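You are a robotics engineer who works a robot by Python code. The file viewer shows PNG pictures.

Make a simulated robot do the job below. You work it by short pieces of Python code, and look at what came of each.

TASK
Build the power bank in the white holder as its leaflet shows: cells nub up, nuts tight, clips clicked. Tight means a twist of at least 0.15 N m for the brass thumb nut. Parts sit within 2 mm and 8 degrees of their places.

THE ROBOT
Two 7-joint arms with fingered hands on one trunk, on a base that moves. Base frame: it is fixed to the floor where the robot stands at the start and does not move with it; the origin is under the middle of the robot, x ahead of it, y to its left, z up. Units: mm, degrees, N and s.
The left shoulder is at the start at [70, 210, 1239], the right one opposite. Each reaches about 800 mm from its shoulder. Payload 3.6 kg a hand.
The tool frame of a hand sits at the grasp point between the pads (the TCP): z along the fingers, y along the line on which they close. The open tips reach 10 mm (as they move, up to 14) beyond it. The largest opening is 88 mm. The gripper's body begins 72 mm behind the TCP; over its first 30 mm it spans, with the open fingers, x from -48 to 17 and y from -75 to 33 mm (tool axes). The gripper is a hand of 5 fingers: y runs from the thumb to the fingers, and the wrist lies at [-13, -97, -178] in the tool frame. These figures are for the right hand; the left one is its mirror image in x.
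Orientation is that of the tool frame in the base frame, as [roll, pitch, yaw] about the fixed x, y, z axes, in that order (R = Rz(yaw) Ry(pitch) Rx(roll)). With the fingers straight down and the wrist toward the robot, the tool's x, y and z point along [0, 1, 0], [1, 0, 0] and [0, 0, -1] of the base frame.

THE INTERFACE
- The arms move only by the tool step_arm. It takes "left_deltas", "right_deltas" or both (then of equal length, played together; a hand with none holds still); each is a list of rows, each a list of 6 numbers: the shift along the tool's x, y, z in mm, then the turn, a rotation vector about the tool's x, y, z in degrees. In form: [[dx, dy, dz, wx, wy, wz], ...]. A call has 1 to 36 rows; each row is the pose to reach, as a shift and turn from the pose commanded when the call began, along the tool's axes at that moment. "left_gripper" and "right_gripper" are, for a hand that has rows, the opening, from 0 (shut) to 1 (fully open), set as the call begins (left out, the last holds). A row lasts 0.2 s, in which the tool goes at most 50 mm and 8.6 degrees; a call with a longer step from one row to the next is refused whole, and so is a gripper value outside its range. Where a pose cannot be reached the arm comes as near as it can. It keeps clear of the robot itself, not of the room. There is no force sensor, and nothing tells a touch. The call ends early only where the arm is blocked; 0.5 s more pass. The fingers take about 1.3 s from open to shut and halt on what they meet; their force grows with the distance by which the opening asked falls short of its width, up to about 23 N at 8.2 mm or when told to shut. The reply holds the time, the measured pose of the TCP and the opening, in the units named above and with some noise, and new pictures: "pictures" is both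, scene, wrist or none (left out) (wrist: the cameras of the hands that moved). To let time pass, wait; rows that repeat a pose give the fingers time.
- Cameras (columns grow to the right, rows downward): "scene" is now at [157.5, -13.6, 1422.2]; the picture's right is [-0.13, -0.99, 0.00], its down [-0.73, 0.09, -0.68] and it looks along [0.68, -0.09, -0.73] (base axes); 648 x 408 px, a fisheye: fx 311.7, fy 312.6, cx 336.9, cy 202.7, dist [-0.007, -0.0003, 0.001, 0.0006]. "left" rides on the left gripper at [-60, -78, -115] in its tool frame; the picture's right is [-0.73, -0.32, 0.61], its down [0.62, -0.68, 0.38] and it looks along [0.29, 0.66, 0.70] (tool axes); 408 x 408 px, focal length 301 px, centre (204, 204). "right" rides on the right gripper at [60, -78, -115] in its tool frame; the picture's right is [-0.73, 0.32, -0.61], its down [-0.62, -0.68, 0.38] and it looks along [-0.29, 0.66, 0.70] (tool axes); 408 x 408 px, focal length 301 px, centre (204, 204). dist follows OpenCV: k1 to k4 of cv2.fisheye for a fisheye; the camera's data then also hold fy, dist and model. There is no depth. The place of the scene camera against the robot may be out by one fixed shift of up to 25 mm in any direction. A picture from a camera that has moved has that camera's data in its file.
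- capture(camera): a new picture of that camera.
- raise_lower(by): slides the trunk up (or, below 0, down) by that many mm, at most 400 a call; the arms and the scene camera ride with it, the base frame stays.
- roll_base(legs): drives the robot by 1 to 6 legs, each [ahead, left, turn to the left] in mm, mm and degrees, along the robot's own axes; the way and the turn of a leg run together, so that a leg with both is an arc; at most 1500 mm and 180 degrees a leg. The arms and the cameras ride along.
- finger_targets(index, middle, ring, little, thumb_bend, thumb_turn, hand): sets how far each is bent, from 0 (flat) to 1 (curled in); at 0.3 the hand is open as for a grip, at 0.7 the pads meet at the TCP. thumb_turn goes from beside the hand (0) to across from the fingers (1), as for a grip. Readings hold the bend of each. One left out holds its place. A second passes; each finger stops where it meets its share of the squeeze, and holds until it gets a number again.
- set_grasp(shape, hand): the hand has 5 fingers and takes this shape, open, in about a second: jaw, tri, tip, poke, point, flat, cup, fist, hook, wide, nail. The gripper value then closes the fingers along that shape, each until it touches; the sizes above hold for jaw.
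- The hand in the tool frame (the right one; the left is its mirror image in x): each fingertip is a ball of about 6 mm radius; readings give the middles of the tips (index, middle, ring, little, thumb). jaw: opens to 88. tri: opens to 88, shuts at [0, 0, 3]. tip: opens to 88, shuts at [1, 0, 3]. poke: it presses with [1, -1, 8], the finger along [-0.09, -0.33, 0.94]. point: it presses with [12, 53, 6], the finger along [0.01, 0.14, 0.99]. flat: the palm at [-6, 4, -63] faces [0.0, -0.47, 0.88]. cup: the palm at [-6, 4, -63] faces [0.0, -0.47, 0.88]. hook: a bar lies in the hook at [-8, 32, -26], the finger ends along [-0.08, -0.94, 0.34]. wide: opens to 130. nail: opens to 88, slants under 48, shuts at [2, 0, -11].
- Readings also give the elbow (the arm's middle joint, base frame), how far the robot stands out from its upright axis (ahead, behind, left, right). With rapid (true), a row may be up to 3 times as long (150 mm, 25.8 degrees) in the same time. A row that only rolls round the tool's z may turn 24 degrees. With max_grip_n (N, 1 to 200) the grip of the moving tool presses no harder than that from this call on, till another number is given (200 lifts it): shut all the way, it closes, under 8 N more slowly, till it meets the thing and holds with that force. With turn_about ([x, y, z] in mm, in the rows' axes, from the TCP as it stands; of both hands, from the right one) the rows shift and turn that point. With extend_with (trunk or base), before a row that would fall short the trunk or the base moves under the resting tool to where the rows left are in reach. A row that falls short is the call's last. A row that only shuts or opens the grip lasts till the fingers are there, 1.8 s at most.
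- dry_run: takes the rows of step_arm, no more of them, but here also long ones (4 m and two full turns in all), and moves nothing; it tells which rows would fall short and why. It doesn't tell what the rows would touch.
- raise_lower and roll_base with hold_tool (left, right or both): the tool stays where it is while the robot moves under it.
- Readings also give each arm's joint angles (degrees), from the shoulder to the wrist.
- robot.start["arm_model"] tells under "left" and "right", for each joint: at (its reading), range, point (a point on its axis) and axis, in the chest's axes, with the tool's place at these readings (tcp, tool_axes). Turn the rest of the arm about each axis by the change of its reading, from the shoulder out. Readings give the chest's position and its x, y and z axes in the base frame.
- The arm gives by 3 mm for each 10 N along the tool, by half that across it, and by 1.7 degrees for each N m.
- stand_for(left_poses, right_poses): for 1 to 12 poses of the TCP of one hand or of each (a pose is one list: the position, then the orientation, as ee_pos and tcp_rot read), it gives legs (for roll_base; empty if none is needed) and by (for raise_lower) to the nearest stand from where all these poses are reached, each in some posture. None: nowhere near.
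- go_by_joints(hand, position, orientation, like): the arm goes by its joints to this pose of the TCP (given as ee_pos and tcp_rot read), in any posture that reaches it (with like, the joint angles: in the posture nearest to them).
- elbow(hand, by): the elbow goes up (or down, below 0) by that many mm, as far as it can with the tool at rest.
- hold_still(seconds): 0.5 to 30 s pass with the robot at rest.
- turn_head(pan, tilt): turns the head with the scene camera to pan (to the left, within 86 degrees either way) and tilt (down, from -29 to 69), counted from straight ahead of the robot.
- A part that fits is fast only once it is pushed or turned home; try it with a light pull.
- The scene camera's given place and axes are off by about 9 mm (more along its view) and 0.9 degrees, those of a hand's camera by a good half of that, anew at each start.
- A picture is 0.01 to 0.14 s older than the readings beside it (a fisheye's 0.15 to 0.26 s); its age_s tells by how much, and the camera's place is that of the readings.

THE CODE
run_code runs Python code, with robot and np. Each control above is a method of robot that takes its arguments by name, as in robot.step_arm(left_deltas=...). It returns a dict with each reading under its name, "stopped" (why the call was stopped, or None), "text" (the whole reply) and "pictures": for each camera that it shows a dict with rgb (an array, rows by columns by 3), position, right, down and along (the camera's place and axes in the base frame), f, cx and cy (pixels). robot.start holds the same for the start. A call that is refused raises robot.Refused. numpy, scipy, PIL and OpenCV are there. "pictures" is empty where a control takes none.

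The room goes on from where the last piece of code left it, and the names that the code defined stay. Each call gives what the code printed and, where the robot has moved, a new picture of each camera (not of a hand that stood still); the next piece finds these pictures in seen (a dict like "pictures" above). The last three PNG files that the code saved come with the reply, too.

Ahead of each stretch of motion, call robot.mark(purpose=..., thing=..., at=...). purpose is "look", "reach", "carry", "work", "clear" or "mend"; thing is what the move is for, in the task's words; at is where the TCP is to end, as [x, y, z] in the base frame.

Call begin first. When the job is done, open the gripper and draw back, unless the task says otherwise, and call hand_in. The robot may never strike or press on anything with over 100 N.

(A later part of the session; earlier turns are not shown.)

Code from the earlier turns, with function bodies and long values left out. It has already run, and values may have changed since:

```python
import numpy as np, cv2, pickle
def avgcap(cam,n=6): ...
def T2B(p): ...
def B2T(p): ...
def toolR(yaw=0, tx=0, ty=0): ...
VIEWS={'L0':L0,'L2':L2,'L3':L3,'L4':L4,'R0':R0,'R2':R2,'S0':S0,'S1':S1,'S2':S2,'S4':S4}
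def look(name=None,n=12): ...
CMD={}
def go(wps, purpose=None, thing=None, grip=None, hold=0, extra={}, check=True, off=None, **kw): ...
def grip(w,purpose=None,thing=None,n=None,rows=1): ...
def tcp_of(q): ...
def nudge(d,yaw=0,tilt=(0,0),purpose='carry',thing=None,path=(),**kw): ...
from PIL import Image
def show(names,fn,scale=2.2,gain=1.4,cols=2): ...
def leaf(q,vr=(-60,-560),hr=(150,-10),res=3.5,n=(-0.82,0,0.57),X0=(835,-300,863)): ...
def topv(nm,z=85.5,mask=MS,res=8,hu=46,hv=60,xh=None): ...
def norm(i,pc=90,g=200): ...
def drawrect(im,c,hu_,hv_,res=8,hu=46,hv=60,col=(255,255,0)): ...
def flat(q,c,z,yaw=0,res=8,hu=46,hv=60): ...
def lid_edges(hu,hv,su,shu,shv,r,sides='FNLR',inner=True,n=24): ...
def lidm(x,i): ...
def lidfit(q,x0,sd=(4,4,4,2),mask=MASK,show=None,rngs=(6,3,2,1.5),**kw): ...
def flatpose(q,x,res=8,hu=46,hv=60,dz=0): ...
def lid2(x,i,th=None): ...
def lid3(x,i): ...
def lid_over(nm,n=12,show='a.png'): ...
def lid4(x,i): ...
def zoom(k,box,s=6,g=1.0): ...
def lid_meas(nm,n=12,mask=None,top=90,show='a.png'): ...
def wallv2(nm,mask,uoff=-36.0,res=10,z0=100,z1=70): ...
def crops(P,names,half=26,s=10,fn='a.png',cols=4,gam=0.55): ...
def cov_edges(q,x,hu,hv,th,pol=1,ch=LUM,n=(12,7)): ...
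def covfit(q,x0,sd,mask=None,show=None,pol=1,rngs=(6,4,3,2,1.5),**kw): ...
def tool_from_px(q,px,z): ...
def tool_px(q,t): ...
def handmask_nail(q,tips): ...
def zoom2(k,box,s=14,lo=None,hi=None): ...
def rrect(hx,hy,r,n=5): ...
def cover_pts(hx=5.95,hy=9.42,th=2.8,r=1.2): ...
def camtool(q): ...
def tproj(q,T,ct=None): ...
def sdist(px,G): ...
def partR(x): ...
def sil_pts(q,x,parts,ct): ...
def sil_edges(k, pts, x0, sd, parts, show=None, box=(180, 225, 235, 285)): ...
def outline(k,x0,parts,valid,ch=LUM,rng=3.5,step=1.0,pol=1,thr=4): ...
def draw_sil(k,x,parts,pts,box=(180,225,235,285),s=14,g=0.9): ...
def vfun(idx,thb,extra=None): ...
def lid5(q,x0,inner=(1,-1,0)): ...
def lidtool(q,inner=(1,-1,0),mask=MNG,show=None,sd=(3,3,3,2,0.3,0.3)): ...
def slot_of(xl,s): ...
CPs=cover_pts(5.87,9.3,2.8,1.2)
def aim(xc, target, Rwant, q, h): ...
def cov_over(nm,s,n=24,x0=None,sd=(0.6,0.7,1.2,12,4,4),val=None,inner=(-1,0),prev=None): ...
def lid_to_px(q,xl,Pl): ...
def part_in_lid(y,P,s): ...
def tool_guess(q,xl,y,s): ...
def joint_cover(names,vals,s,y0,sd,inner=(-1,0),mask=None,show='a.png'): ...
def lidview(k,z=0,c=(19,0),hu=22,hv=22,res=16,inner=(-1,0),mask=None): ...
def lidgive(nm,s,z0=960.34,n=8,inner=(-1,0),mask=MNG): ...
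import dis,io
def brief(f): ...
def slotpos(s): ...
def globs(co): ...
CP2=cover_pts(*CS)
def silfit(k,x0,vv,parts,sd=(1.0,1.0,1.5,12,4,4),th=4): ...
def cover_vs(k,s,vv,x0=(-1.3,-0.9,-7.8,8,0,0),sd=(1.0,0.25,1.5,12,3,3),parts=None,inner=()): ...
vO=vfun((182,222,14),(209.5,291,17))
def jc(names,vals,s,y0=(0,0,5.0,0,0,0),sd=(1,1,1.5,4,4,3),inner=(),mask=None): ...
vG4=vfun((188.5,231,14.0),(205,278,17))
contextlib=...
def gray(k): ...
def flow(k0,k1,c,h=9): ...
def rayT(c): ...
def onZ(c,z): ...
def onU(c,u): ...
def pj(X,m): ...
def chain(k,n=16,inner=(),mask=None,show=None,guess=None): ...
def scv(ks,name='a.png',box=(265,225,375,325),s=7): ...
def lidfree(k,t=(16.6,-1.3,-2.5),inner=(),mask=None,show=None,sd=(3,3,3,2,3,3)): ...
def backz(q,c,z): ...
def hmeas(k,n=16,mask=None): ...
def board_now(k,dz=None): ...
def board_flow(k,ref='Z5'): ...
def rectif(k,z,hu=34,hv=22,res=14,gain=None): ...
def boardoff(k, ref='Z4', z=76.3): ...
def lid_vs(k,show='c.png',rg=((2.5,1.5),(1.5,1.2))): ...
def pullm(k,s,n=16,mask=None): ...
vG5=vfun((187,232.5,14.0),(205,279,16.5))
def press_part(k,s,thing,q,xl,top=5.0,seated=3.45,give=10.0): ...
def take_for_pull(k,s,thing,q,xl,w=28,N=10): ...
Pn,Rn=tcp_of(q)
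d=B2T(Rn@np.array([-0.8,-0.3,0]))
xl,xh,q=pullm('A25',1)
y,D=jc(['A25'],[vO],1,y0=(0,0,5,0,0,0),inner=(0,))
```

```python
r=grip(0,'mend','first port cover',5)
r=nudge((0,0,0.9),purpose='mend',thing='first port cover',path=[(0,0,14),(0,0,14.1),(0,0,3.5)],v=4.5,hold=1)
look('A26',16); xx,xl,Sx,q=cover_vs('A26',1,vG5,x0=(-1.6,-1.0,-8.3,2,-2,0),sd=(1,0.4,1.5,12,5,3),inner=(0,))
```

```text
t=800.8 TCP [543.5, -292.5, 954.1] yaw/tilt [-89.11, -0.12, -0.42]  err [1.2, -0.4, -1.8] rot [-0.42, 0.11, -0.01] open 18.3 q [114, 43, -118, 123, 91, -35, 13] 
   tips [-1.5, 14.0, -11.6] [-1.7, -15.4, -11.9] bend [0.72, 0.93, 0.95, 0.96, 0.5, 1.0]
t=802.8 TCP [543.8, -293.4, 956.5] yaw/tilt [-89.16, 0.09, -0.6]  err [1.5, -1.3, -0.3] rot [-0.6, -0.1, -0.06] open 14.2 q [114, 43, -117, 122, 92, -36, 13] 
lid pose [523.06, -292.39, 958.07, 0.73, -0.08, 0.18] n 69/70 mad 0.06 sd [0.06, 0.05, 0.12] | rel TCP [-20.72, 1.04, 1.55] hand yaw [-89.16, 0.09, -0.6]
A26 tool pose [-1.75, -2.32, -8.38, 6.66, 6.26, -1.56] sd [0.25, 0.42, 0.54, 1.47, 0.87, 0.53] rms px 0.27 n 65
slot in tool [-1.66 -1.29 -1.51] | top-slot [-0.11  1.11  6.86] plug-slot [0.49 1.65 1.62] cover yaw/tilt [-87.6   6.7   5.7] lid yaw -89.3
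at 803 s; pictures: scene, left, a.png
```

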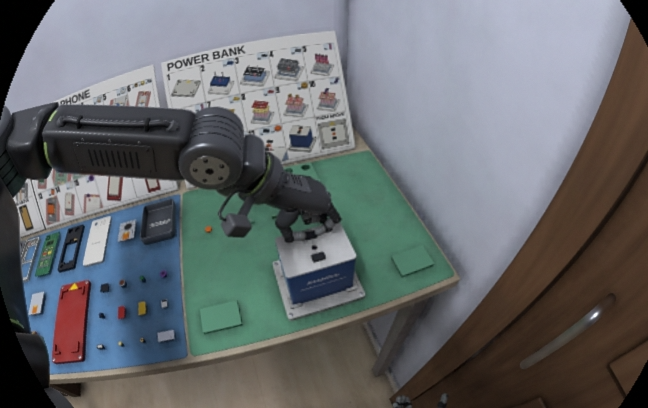

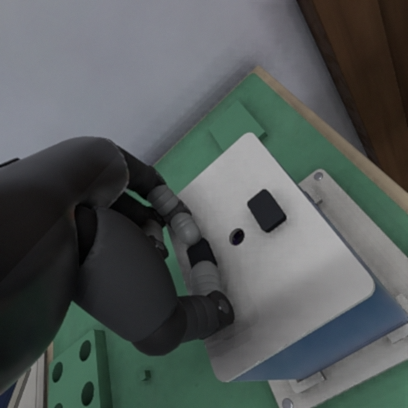

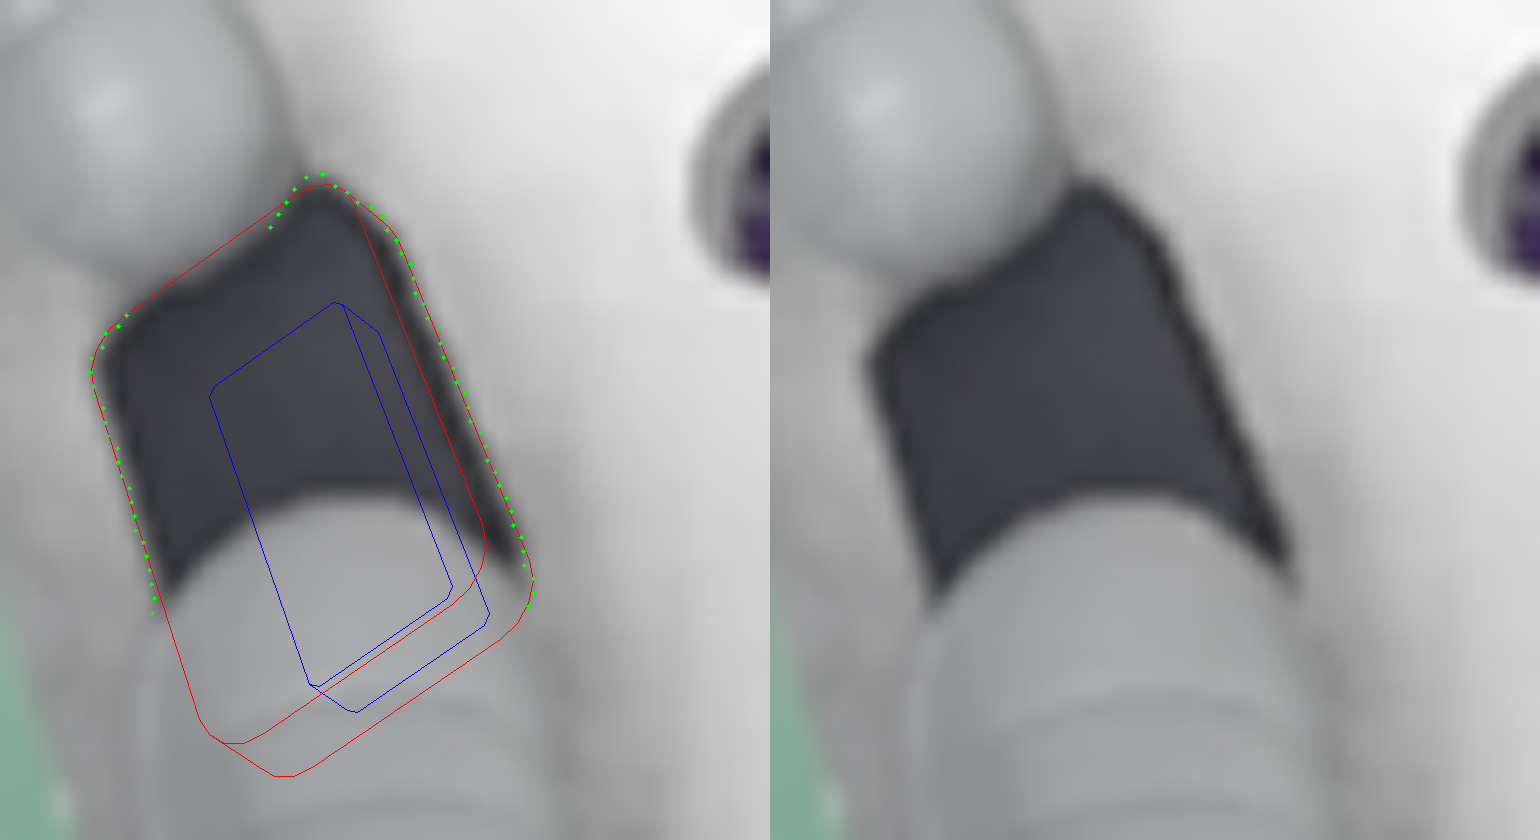

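```python
vG6=vfun((188,233,15.0),(205,276.5,16.5))
for pr in (CP2,CPs):
    for y0_,sy in ((-1.2,0.3),(-1.5,1.0)):
        xx,xl,Sx,q=cover_vs('A26',1,vG6,x0=(-1.5,y0_,-7.5,5,4,0),sd=(1,sy,1.5,12,6,3),parts=pr,inner=(0,))
hmeas('A26',0)
sc=avgcap('scene',24)[0]; VIEWS['SCA26']=sc; scv(('SCA26',),'b.png',box=(290,215,335,255),s=20)
```

```text
lid pose [523.06, -292.39, 958.07, 0.73, -0.08, 0.18] n 69/70 mad 0.06 sd [0.06, 0.05, 0.12] | rel TCP [-20.72, 1.04, 1.55] hand yaw [-89.16, 0.09, -0.6]
A26 tool pose [-1.57, -1.35, -7.93, 7.87, 9.75, -3.59] sd [0.18, 0.29, 0.38, 1.8, 1.21, 0.69] rms px 0.22 n 55
slot in tool [-1.66 -1.29 -1.51] | top-slot [0.08 0.13 6.42] plug-slot [0.74 1.02 1.24] cover yaw/tilt [-85.6   7.9   9.1] lid yaw -89.3
lid pose [523.06, -292.39, 958.07, 0.73, -0.08, 0.18] n 69/70 mad 0.06 sd [0.06, 0.05, 0.12] | rel TCP [-20.72, 1.04, 1.55] hand yaw [-89.16, 0.09, -0.6]
A26 tool pose [-1.68, -1.77, -8.25, 6.42, 8.13, -2.54] sd [0.26, 0.49, 0.61, 2.14, 1.29, 0.7] rms px 0.22 n 55
slot in tool [-1.66 -1.29 -1.51] | top-slot [-0.04  0.55  6.74] plug-slot [0.52 1.28 1.52] cover yaw/tilt [-86.6   6.5   7.5] lid yaw -89.3
lid pose [523.06, -292.39, 958.07, 0.73, -0.08, 0.18] n 69/70 mad 0.06 sd [0.06, 0.05, 0.12] | rel TCP [-20.72, 1.04, 1.55] hand yaw [-89.16, 0.09, -0.6]
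A26 tool pose [-1.68, -1.16, -7.83, 13.12, 14.04, -5.31] sd [0.16, 0.23, 0.31, 1.36, 0.99, 0.61] rms px 0.18 n 55
slot in tool [-1.66 -1.29 -1.51] | top-slot [-0.02 -0.06  6.33] plug-slot [1.05 1.26 1.31] cover yaw/tilt [-83.8  13.2  13.4] lid yaw -89.3
lid pose [523.06, -292.39, 958.07, 0.73, -0.08, 0.18] n 69/70 mad 0.06 sd [0.06, 0.05, 0.12] | rel TCP [-20.72, 1.04, 1.55] hand yaw [-89.16, 0.09, -0.6]
A26 tool pose [-1.71, -1.58, -8.15, 8.22, 11.16, -4.34] sd [0.25, 0.47, 0.58, 2.14, 1.22, 0.67] rms px 0.22 n 55
slot in tool [-1.66 -1.29 -1.51] | top-slot [-0.06  0.36  6.64] plug-slot [0.61 1.39 1.48] cover yaw/tilt [-84.8   8.3  10.6] lid yaw -89.3
A26 holder in tool [-20.85  -2.06  86.06] CMDz 956.80 rel 1.46 [[-3.3, 12.3, -11.1], [-3.2, -14.2, -11.6]] 14.2
at 803 s; pictures: a.png, b.png
```

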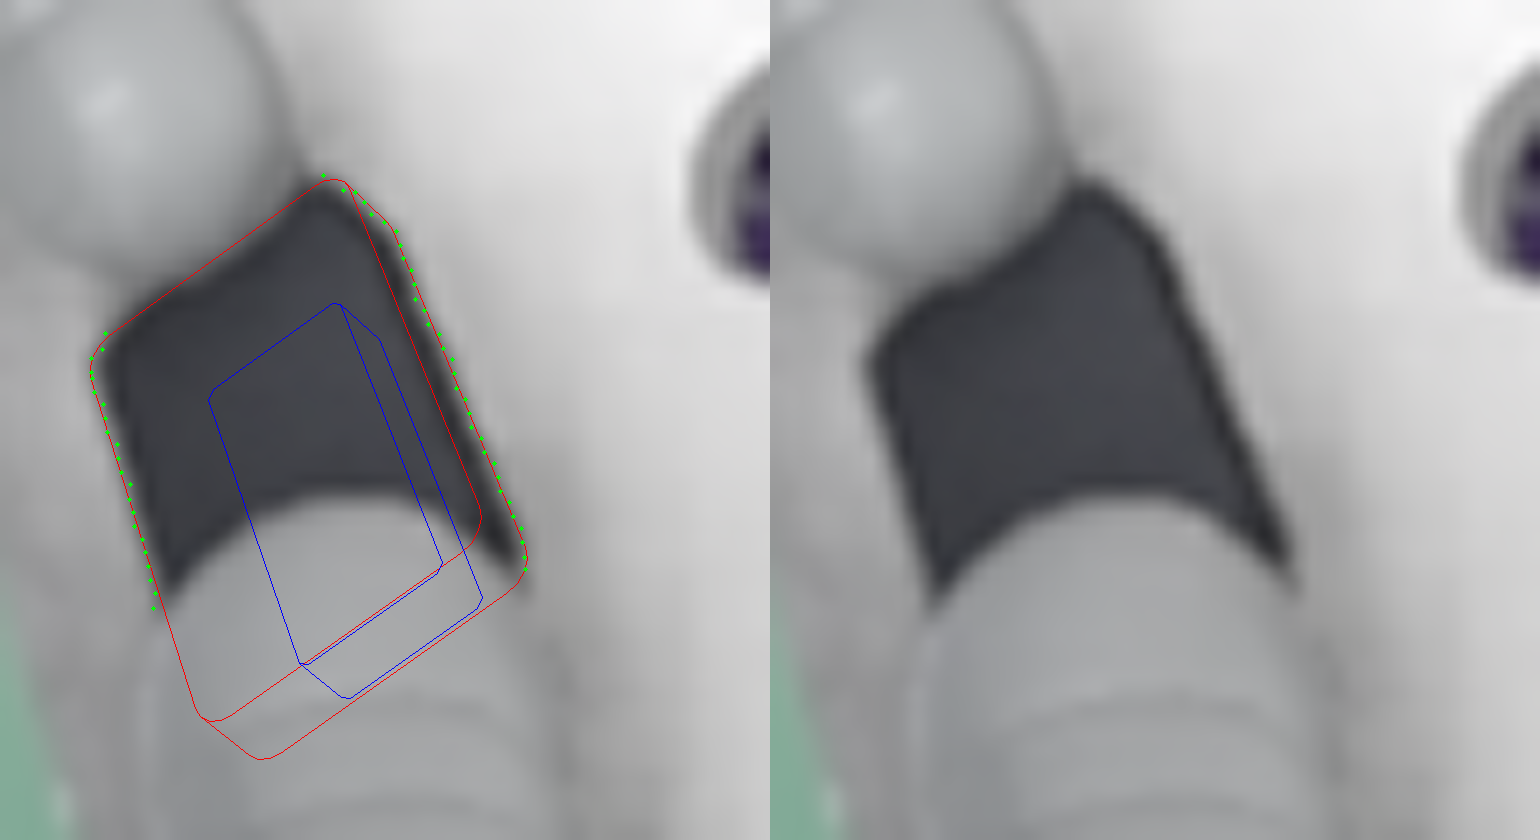

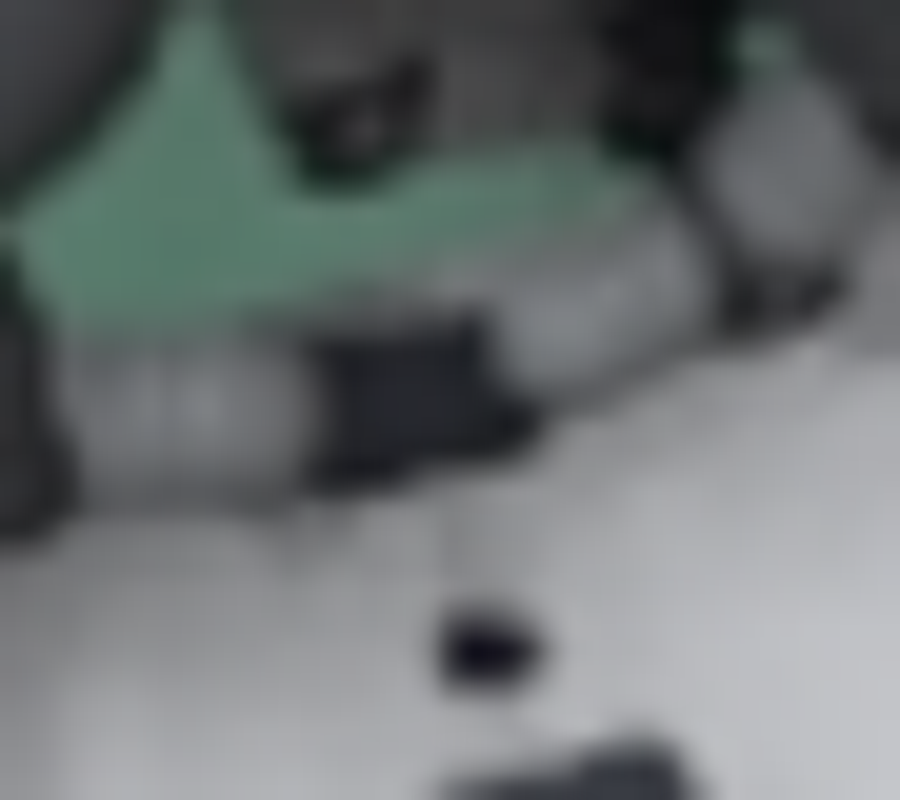

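```python
r=nudge((-0.7,-0.9,0.0),yaw=-2.8,tilt=(-3,2.5),purpose='mend',thing='first port cover',path=[(-0.2,-0.2,2.4),(-0.7,-0.9,2.4)],v=1.2,w=2.5,hold=1)
look('A27',16); xx,xl,Sx,q=cover_vs('A27',1,vG6,x0=(-1.6,-1.3,-7.8,7,8,-3),sd=(1,0.4,1.5,12,6,3),inner=(0,)); hmeas('A27',0)
```

```text
t=804.3 TCP [544.0, -293.3, 956.5] yaw/tilt [-92.07, -2.6, -3.33]  err [2.4, -0.3, -0.3] rot [-0.37, 0.07, -0.17] open 13.8 q [111, 45, -115, 121, 99, -34, 3] 
lid pose [523.48, -291.51, 958.73, 0.74, -0.15, 0.1] n 71/71 mad 0.08 sd [0.05, 0.06, 0.12] | rel TCP [-20.47, 1.77, 2.2] hand yaw [-92.07, -2.6, -3.33]
A27 tool pose [-1.41, -1.18, -6.64, 6.08, 8.3, -2.86] sd [0.2, 0.33, 0.42, 1.45, 1.01, 0.61] rms px 0.19 n 55
slot in tool [-1.61 -1.83 -2.21] | top-slot [ 0.39 -0.4   4.44] plug-slot [ 0.69  0.07 -0.83] cover yaw/tilt [-89.6   3.3   5.1] lid yaw -89.3
A27 holder in tool [-16.72  -5.9   86.09] CMDz 956.80 rel 1.49 [[-3.3, 12.3, -11.1], [-2.1, -15.4, -11.9]] 13.8
at 804 s; pictures: scene, a.png
```

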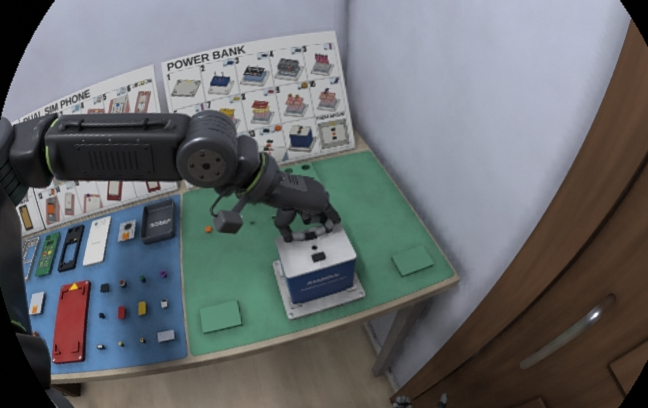

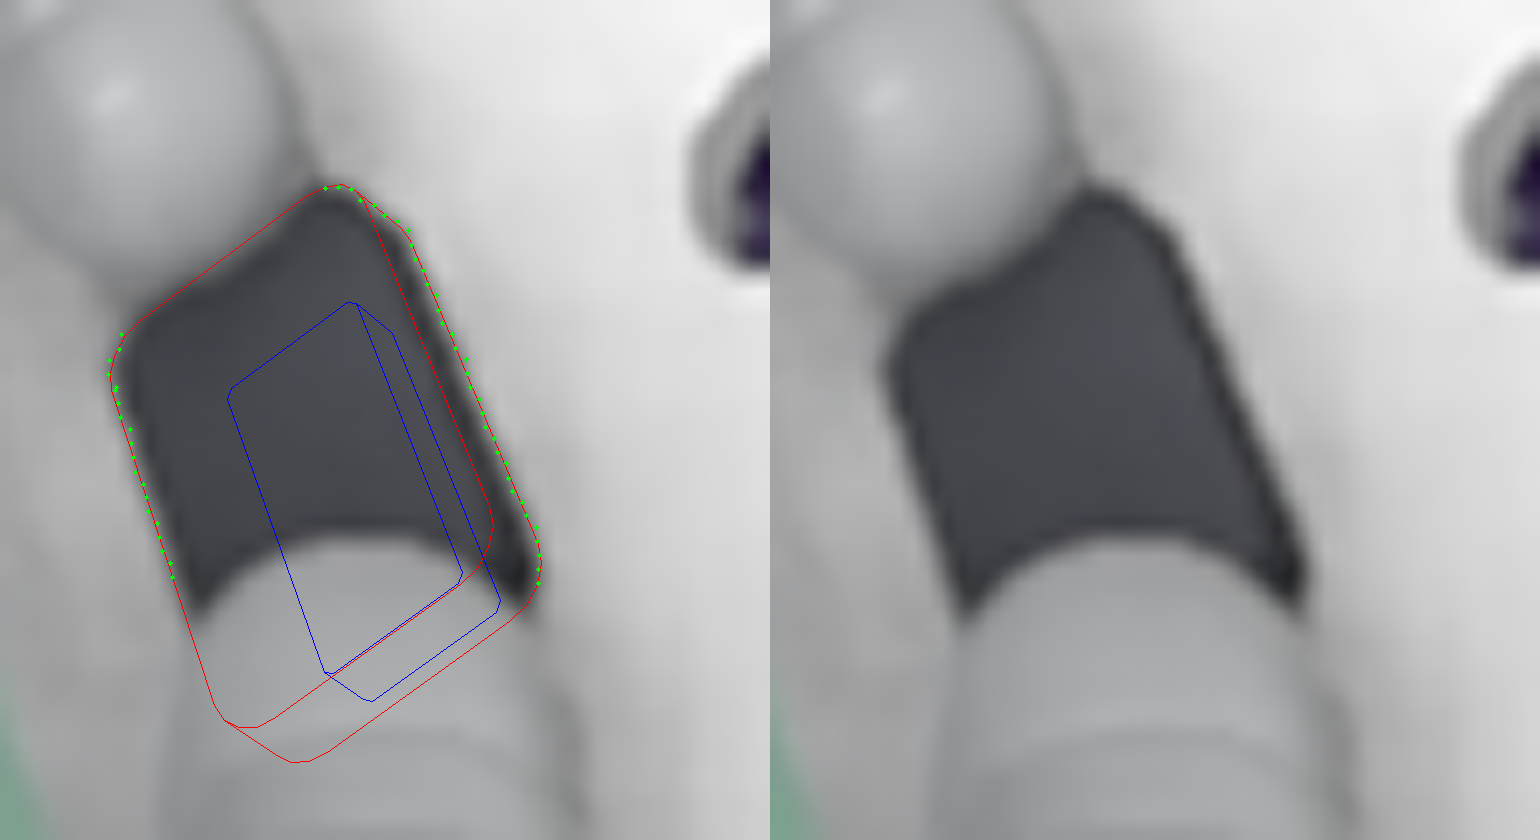

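```python
r=grip(28,'mend','first port cover',5)
look('A28',24)
y,D=jc(['A28'],[vO],1,y0=(0,0,5,0,0,0),inner=(0,))
```

```text
t=806.0 TCP [542.5, -293.4, 955.6] yaw/tilt [-92.08, -2.57, -3.22]  err [1.0, -0.4, -1.2] rot [-0.26, 0.03, -0.18] open 30.7 q [111, 45, -115, 121, 99, -34, 3] 
   tips [-0.8, 18.9, -10.6] [-0.9, -23.5, -11.1] bend [0.68, 0.93, 0.96, 0.98, 0.44, 1.0]
lid pose [522.35, -291.38, 958.67, 0.79, -0.06, -0.01] n 69/70 mad 0.07 sd [0.05, 0.07, 0.14] | rel TCP [-20.18, 2.05, 3.08] hand yaw [-92.08, -2.57, -3.22]
du dv ztop roll pitch yaw hx hy th r [0.33, -0.43, 4.55, -0.49, -0.72, -1.71, 5.85, 9.39, 2.96, 1.98] 
 sd [0.2, 0.35, 0.45, 0.79, 0.52, 0.33, 0.02, 0.02, 0.02, 0.02] rms 0.17 100
at 806 s; pictures: scene, left, a.png
```

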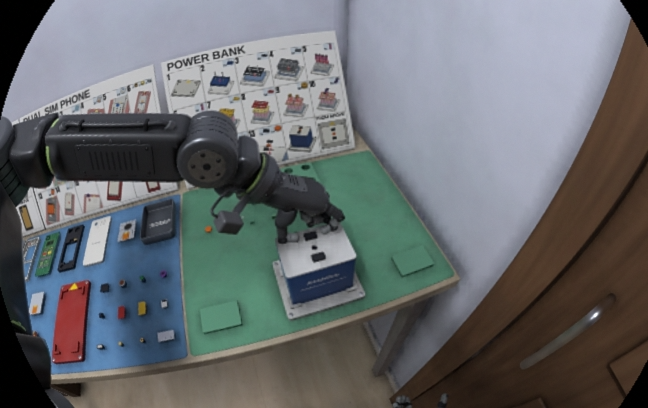

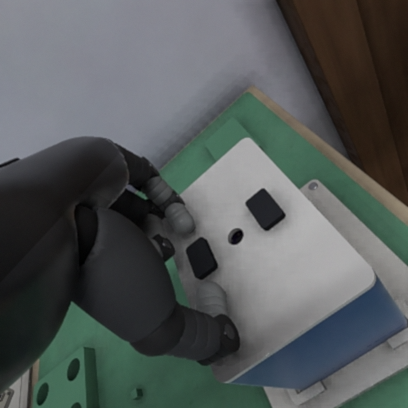

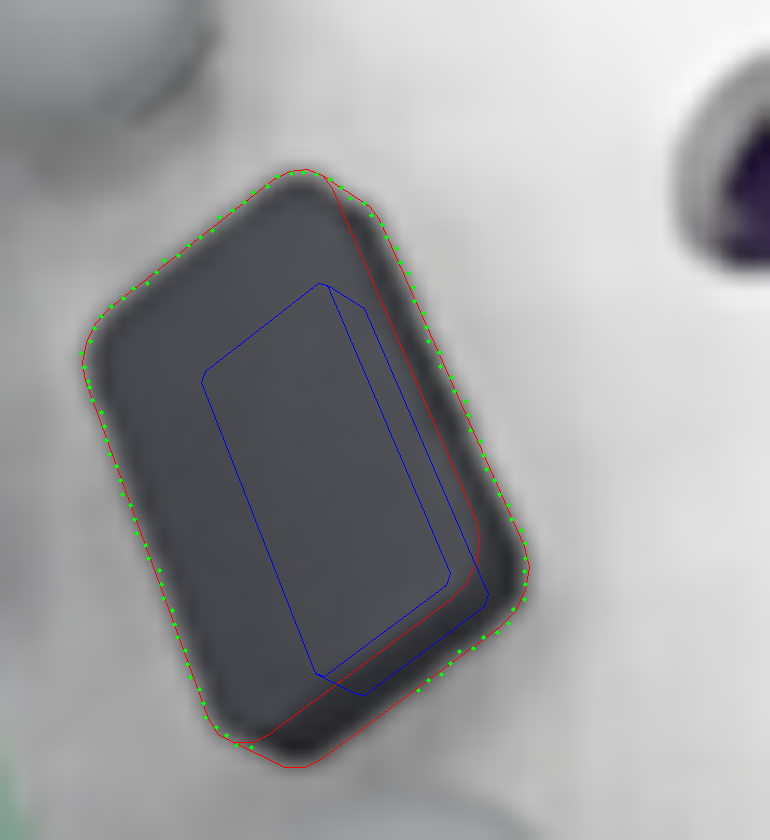

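```python
def press_part(k,s,thing,q,xl,top=5.0,seated=3.45,give=9.5):
    Pn,Rn=tcp_of(q); S_=slot_of(xl,s); Rw=toolR(-89.1,0,0)
    d=S_-B2T(Rw@np.array([-2.7,-1.4,0]))-Pn; d[2]=0; zl=Pn[2]-S_[2]
    up=(top-4.7+3.2)-zl+1.0
    P0=CMD['P']+CMD['off']; print(d.round(2),round(zl,2),round(up,2))
    go([(P0+d*0.3+[0,0,up*0.7],Rw,5),(P0+d+[0,0,up],Rw,4)],'work',thing,w=3)
    P0=CMD['P']+CMD['off']; dn=(zl+up)-(seated-4.7)+give
    go([(P0+[0,0,-0.6],Rw,0.25),(P0+[0,0,-dn],Rw,3)],'work',thing,grip=0,hold=1,extra={'max_grip_n':12})
    return pullm(k,s)
xl,xh,q=press_part('A29',1,'first port cover',D[0][0],D[0][1])
```

```text
[1.58 0.95 0.  ] -3.09 7.59
t=807.2 TCP [544.3, -293.5, 961.8] yaw/tilt [-89.32, 0.12, -0.35]  err [1.2, -1.5, -2.6] rot [-0.35, -0.12, -0.21] open 28.7 q [116, 43, -118, 122, 94, -36, 12] 
t=810.7 TCP [544.3, -292.4, 956.3] yaw/tilt [-89.29, 0.22, -0.82]  err [1.1, -0.4, 7.1] rot [-0.82, -0.23, -0.19] open 0.0 q [114, 43, -118, 122, 92, -35, 12] 
A29 CMDz 949.14 holder z in tool 85.70 | lid-holder [-0.25 -0.13 87.3 ] yaw/tilt [ 0.81 -0.22  0.09] | open 0.0
   rel 8.76 seat in tool [-2.57 -0.98 -1.49] [[-3.5, 1.1, -11.6], [-2.0, -6.1, -12.7]]
at 811 s; pictures: scene, left
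```

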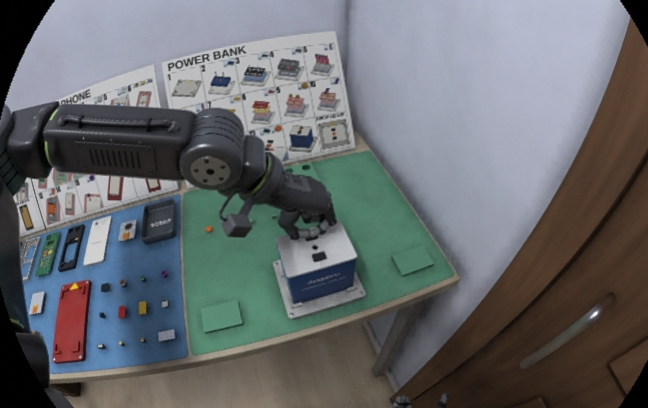

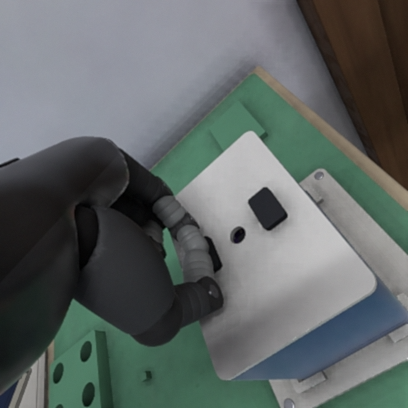

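```python
def light_pull(k,s,thing,q,xl,w=26,N=2.5,zc=957.2):
    Pn,Rn=tcp_of(q); st=Rn.T@T2B(slot_of(xl,s)-Pn); Rw=CMD['R']
    d=B2T(Rn@np.array([st[0]+2.2,st[1]+1.0,0])); d[2]=0
    nudge((0,0,962.0-CMD['P'][2]),purpose='work',thing=thing,v=6)
    P0=CMD['P']+CMD['off']
    go([(P0+d+[0,0,-0.3],Rw,0.2),(P0+d+[0,0,zc-962.0],Rw,2.5)],'work',thing,grip=w,hold=1,extra={'max_grip_n':N})
    return pullm(k,s)
xl,xh,q=light_pull('A30',1,'first port cover',q,xl)
y,D=jc(['A30'],[vO],1,y0=(0,0,3.45,0,0,0),inner=(0,))
r=grip(0,'work','first port cover',2.5,rows=2)
xl,xh,q=pullm('A31',1)
cover_vs('A31',1,vG4,x0=(-2.0,-1.0,-6.2,0,0,0))
```

```text
t=812.0 TCP [544.1, -291.2, 960.3] yaw/tilt [-89.35, 0.1, -0.2]  err [0.9, 0.9, -1.7] rot [-0.2, -0.11, -0.25] open 0.0 q [115, 43, -117, 122, 93, -36, 12] 
t=814.3 TCP [543.2, -292.3, 955.3] yaw/tilt [-89.48, 0.12, -0.18]  err [0.4, -0.2, -1.9] rot [-0.18, -0.13, -0.38] open 25.7 q [114, 43, -118, 122, 92, -35, 12] 
A30 CMDz 957.20 holder z in tool 84.24 | lid-holder [-0.18 -0.13 87.27] yaw/tilt [ 0.64 -0.27  0.01] | open 25.7
   rel -0.76 seat in tool [-2.68 -0.09 -2.98] [[-1.2, 19.2, -10.7], [-2.3, -19.6, -10.7]]
lid pose [521.49, -292.35, 958.54, 0.62, -0.06, 0.07] n 67/68 mad 0.06 sd [0.05, 0.07, 0.16] | rel TCP [-21.68, -0.03, 3.27] hand yaw [-89.48, 0.12, -0.18]
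du dv ztop roll pitch yaw hx hy th r [0.3, -0.45, 3.09, -1.25, -0.46, -1.62, 5.86, 9.39, 2.96, 1.97] 
 sd [0.23, 0.33, 0.46, 0.84, 0.56, 0.37, 0.02, 0.02, 0.02, 0.02] rms 0.35 107
t=815.7 TCP [543.1, -292.8, 955.5] yaw/tilt [-89.46, 0.11, -0.16]  err [0.3, -0.7, -1.7] rot [-0.16, -0.11, -0.36] open 14.3 q [114, 43, -117, 122, 92, -35, 12] 
   tips [-1.8, 11.2, -9.8] [-2.7, -14.6, -11.9] bend [0.72, 0.96, 0.98, 0.98, 0.5, 1.0]
A31 CMDz 957.20 holder z in tool 84.52 | lid-holder [-0.18  0.43 87.41] yaw/tilt [ 0.88 -0.16  0.12] | open 14.3
   rel -0.48 seat in tool [-2.66 -1.12 -2.81] [[-1.8, 11.2, -9.8], [-2.7, -14.6, -11.9]]
lid pose [521.39, -291.92, 958.49, 0.9, -0.08, 0.08] n 56/56 mad 0.05 sd [0.06, 0.05, 0.14] | rel TCP [-21.71, 0.85, 2.96] hand yaw [-89.46, 0.11, -0.16]
A31 tool pose [-2.36, -0.97, -6.31, 0.9, -0.42, 1.57] sd [0.15, 0.23, 0.31, 1.02, 0.78, 0.47] rms px 0.18 n 64
slot in tool [-2.65 -1.17 -2.94] | top-slot [ 0.29 -0.18  3.37] plug-slot [ 0.38 -0.24 -1.93] cover yaw/tilt [-91.    1.   -0.6] lid yaw -89.1
at 816 s; pictures: scene, left, a.png
```

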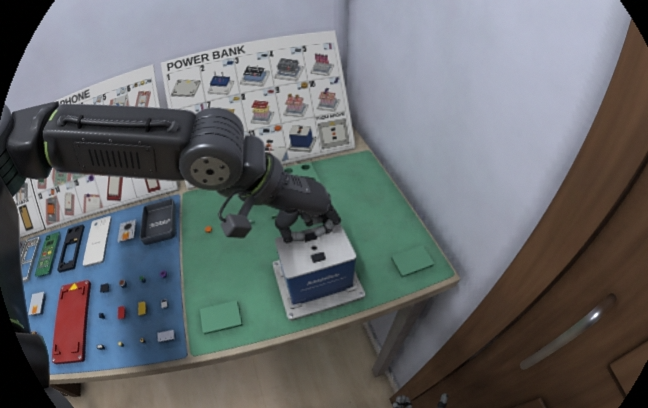

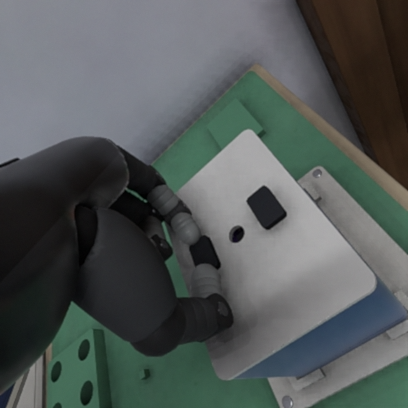

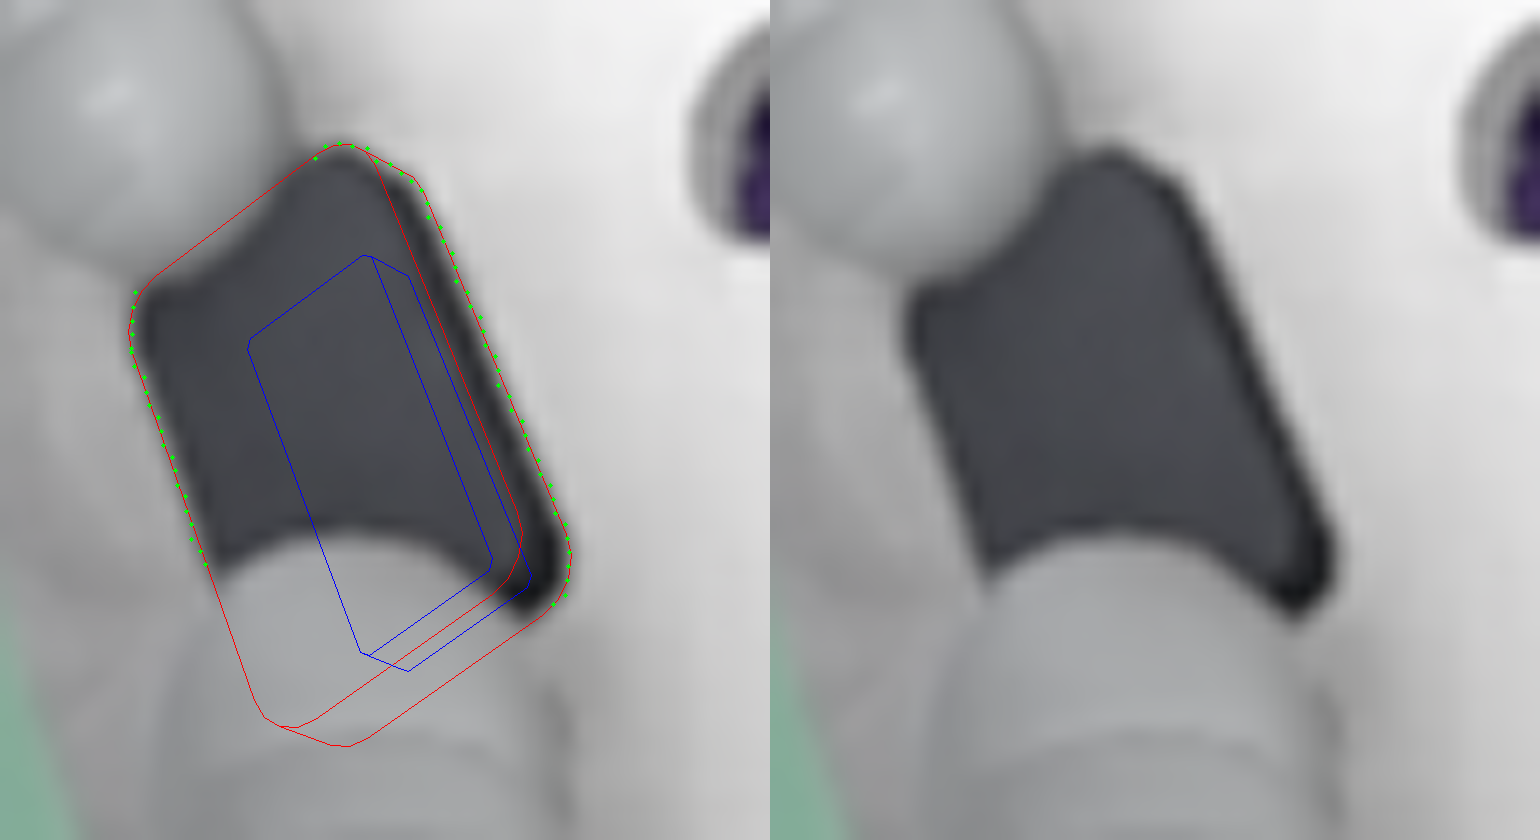

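```python
r=nudge((0,0,2.0),purpose='work',thing='first port cover',v=1.0,hold=1)
xl,xh,q=pullm('A32',1)
cover_vs('A32',1,vG4,x0=(-2.3,-1.0,-5.5,0,0,0))
Image.fromarray(np.hstack([zoom(k,(170,215,245,300),6,0.8) for k in ('A31','A32')])).save('b.png')
```

```text
t=816.7 TCP [545.3, -292.2, 956.7] yaw/tilt [-89.34, 0.17, -0.16]  err [2.5, -0.1, -2.5] rot [-0.16, -0.17, -0.24] open 13.9 q [114, 43, -117, 122, 92, -36, 12] 
A32 CMDz 959.20 holder z in tool 86.26 | lid-holder [-0.38  0.41 88.51] yaw/tilt [ 1.01 -0.41  0.12] | open 13.9
   rel -0.74 seat in tool [-2.57 -1.19 -2.16] [[-1.8, 11.2, -9.8], [-2.7, -14.6, -11.9]]
lid pose [523.66, -291.34, 959.0, 1.05, -0.33, 0.07] n 56/57 mad 0.06 sd [0.05, 0.05, 0.13] | rel TCP [-21.67, 0.87, 2.3] hand yaw [-89.34, 0.17, -0.16]
A32 tool pose [-2.2, -0.98, -5.52, 0.73, -0.84, 1.44] sd [0.14, 0.22, 0.31, 0.94, 0.72, 0.44] rms px 0.19 n 65
slot in tool [-2.61 -1.25 -2.29] | top-slot [ 0.4  -0.25  3.23] plug-slot [ 0.49 -0.34 -2.07] cover yaw/tilt [-90.8   0.9  -1. ] lid yaw -88.9
at 817 s; pictures: scene, a.png, b.png
```

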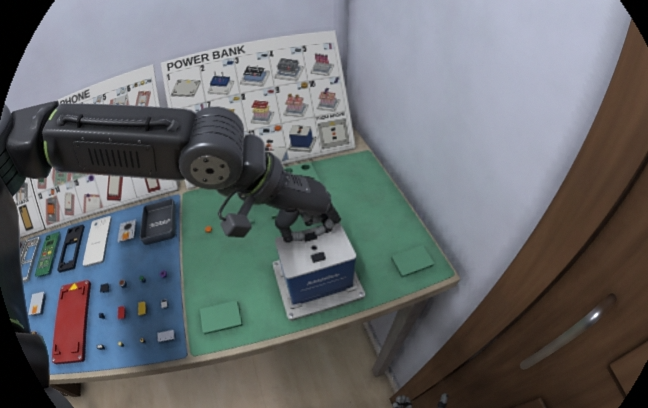

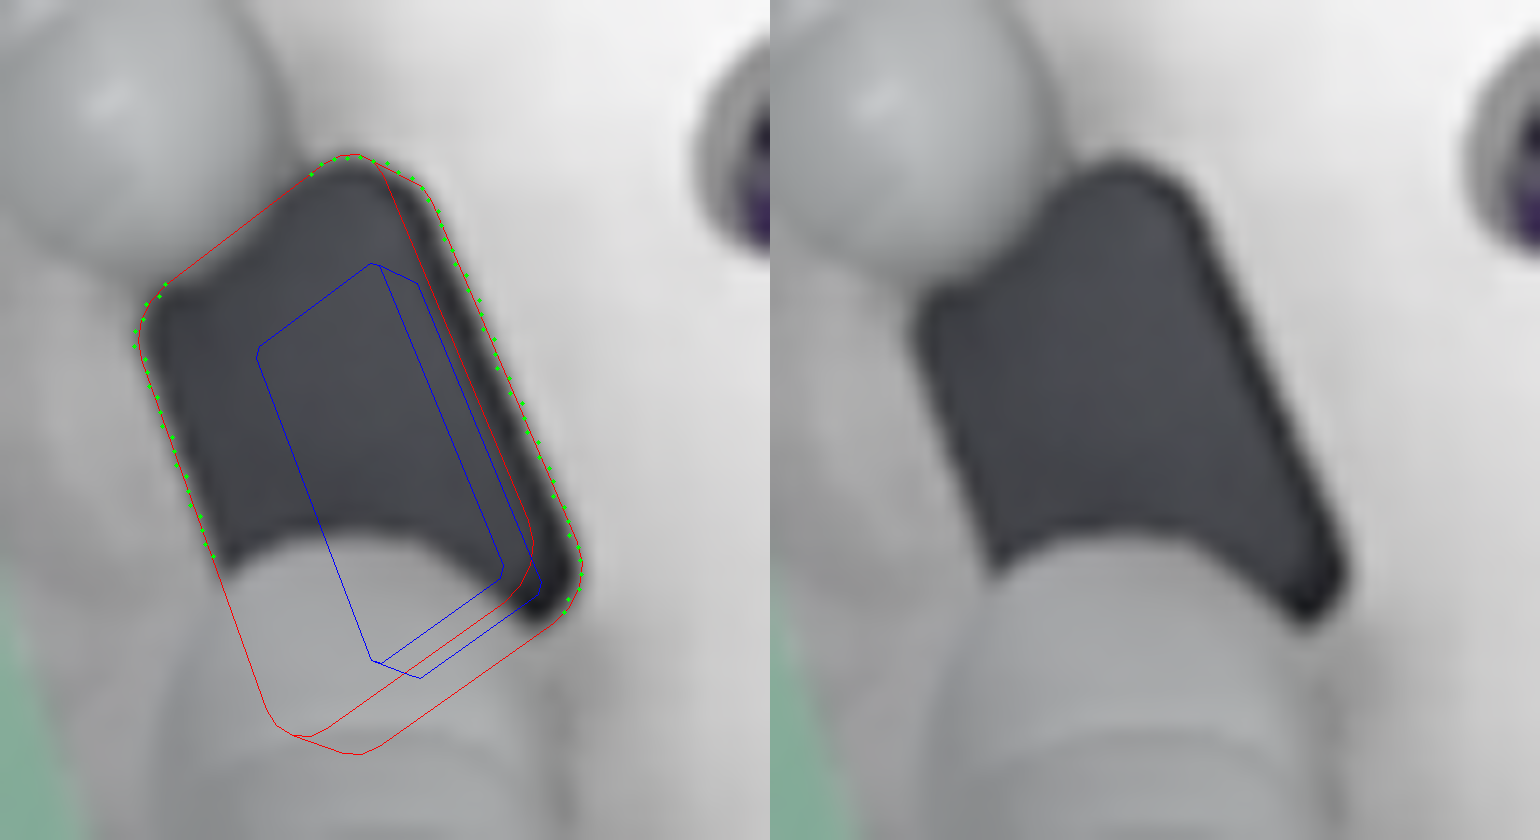

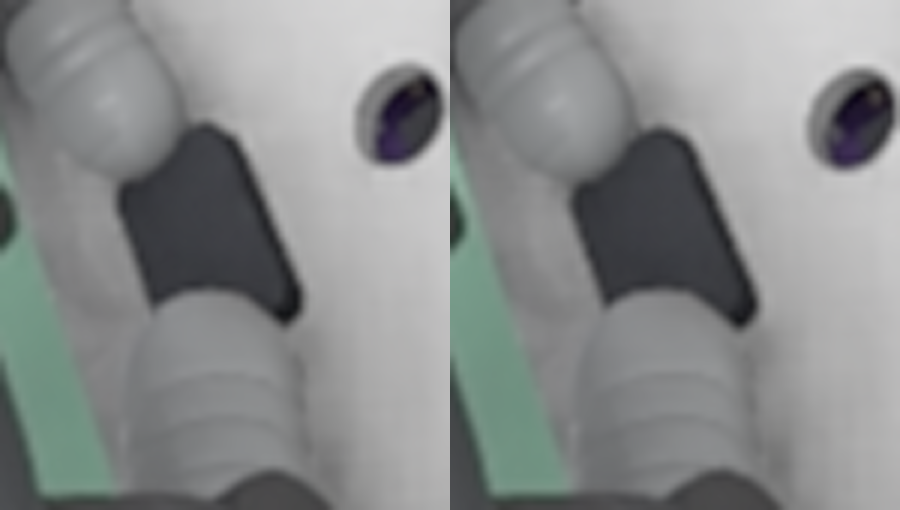

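```python
look('A32b',32)
Image.fromarray(np.hstack([zoom(k,(200,230,408,408),3,0.7) for k in ('A30','A31','A32b')])).save('a.png')
ims=[]
for k0,k1 in (('A30','A31'),('A31','A32b')):
    A_=VIEWS[k0]['rgb'].astype(np.float32); B_=VIEWS[k1]['rgb'].astype(np.float32)
    ims.append(np.array(Image.fromarray(np.clip(128+4*(B_-A_),0,255).astype(np.uint8)).resize((816,816),Image.BICUBIC)))
Image.fromarray(np.hstack(ims)).save('b.png')
for k in ['X%d'%i for i in (4,10,11,12,13,14,15,16)]+['Y%d'%i for i in (4,5,8,9,10,11,12,13,14)]+['A%d'%i for i in range(6,33)]:
    if k in VIEWS:
        with contextlib.redirect_stdout(io.StringIO()): xl_,xh_,qq=chain(k,0)
        print(k,(xl_[:3]-xh_[:3]).round(2),(xl_[3:]-[xh_[3],0,0]).round(2),VIEWS[k]['open'])
```

```text
X4 [ 0.01  0.01 87.44] [ 0.51 -0.15  0.15] 11.9
X10 [-0.21 -0.11 87.44] [ 0.47 -0.11  0.08] 29.1
X11 [-0.01 -0.17 87.42] [ 0.4  -0.15  0.1 ] 0.0
X12 [-0.22 -0.01 87.4 ] [ 0.49 -0.24  0.06] 0.0
X13 [-0.2  -0.1  87.55] [ 0.52 -0.06  0.04] 0.0
X14 [-0.09 -0.07 87.55] [ 0.49 -0.16 -0.02] 28.0
X15 [-0.16 -0.38 87.24] [ 0.41 -0.16 -0.02] 14.0
X16 [-0.25 -0.2  87.48] [ 0.49 -0.07 -0.06] 13.6
Y4 [ 0.09 -0.05 87.41] [ 0.44 -0.1   0.14] 13.6
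Y5 [-0.08 -0.17 87.53] [0.44 0.19 0.36] 13.0
Y8 [-0.08  0.01 87.48] [ 0.42 -0.06  0.17] 31.3
Y9 [ 0.02 -0.18 87.39] [ 0.44 -0.1   0.02] 27.7
Y10 [-0.07 -0.02 87.44] [ 0.48 -0.02 -0.05] 0.0
Y11 [-0.09 -0.01 87.11] [ 0.42 -0.06 -0.07] 0.0
Y12 [-0.07  0.2  87.44] [ 0.36 -0.07  0.28] 27.4
Y13 [-0.03  0.34 87.23] [ 0.34 -0.08  0.16] 13.5
Y14 [-0.22  0.44 88.53] [ 0.21 -0.34 -0.46] 13.4
A6 [ 0.1  -0.25 88.5 ] [ 0.44  0.43 -0.  ] 30.5
A7 [ 0.32  0.43 88.46] [ 0.39 -0.33 -0.04] 27.4
A8 [-0.07  0.18 87.61] [ 0.32 -0.13 -0.09] 0.1
A9 [-0.05 -0.01 87.39] [ 0.28 -0.15 -0.02] 1.0
A10 [-0.21 -0.05 87.55] [ 0.34 -0.15 -0.06] 0.0
A11 [-0.09  0.15 87.55] [ 0.29 -0.21  0.12] 28.5
A12 [-0.11  0.02 87.57] [ 0.29 -0.17  0.01] 14.1
A13 [-0.08  0.02 87.53] [ 0.32 -0.22  0.03] 13.1
A14 [-0.03  0.12 87.44] [ 0.31 -0.28  0.13] 13.1
A15 [ 0.05 -0.04 87.36] [ 0.28 -0.27  0.16] 28.0
A16 [-0.11 -0.04 87.51] [ 0.35 -0.18  0.02] 15.4
A17 [-0.03 -0.07 87.54] [ 0.34 -0.14  0.11] 15.0
A18 [-0.11  0.14 87.46] [ 0.3  -0.27  0.02] 14.2
A19 [ 0.05  0.06 87.38] [ 0.31 -0.27  0.12] 14.4
A20 [ 0.08  0.06 87.48] [ 0.28 -0.22  0.18] 28.4
A21 [-0.01 -0.05 87.48] [ 0.3  -0.11  0.14] 0.2
A22 [ 0.01  0.04 87.39] [ 0.26 -0.27  0.1 ] 27.2
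A23 [-0.    0.09 87.53] [ 0.36 -0.25  0.08] 15.9
A24 [ 0.02 -0.   87.4 ] [ 0.34 -0.21  0.07] 12.6
A25 [ 0.14 -0.03 87.45] [ 0.26 -0.15  0.2 ] 28.8
A26 [-0.02  0.12 87.48] [ 0.27 -0.21  0.17] 14.2
A27 [ 0.08  0.03 87.52] [ 0.37 -0.24  0.1 ] 13.8
A28 [ 0.05  0.25 87.75] [ 0.41 -0.08  0.03] 30.7
A29 [-0.25 -0.13 87.3 ] [ 0.28 -0.22  0.09] 0.0
A30 [-0.18 -0.13 87.27] [ 0.3  -0.27  0.01] 25.7
A31 [-0.18  0.43 87.41] [ 0.53 -0.16  0.12] 14.3
A32 [-0.38  0.41 88.51] [ 0.52 -0.41  0.12] 13.9
at 817 s; pictures: a.png, b.png
```

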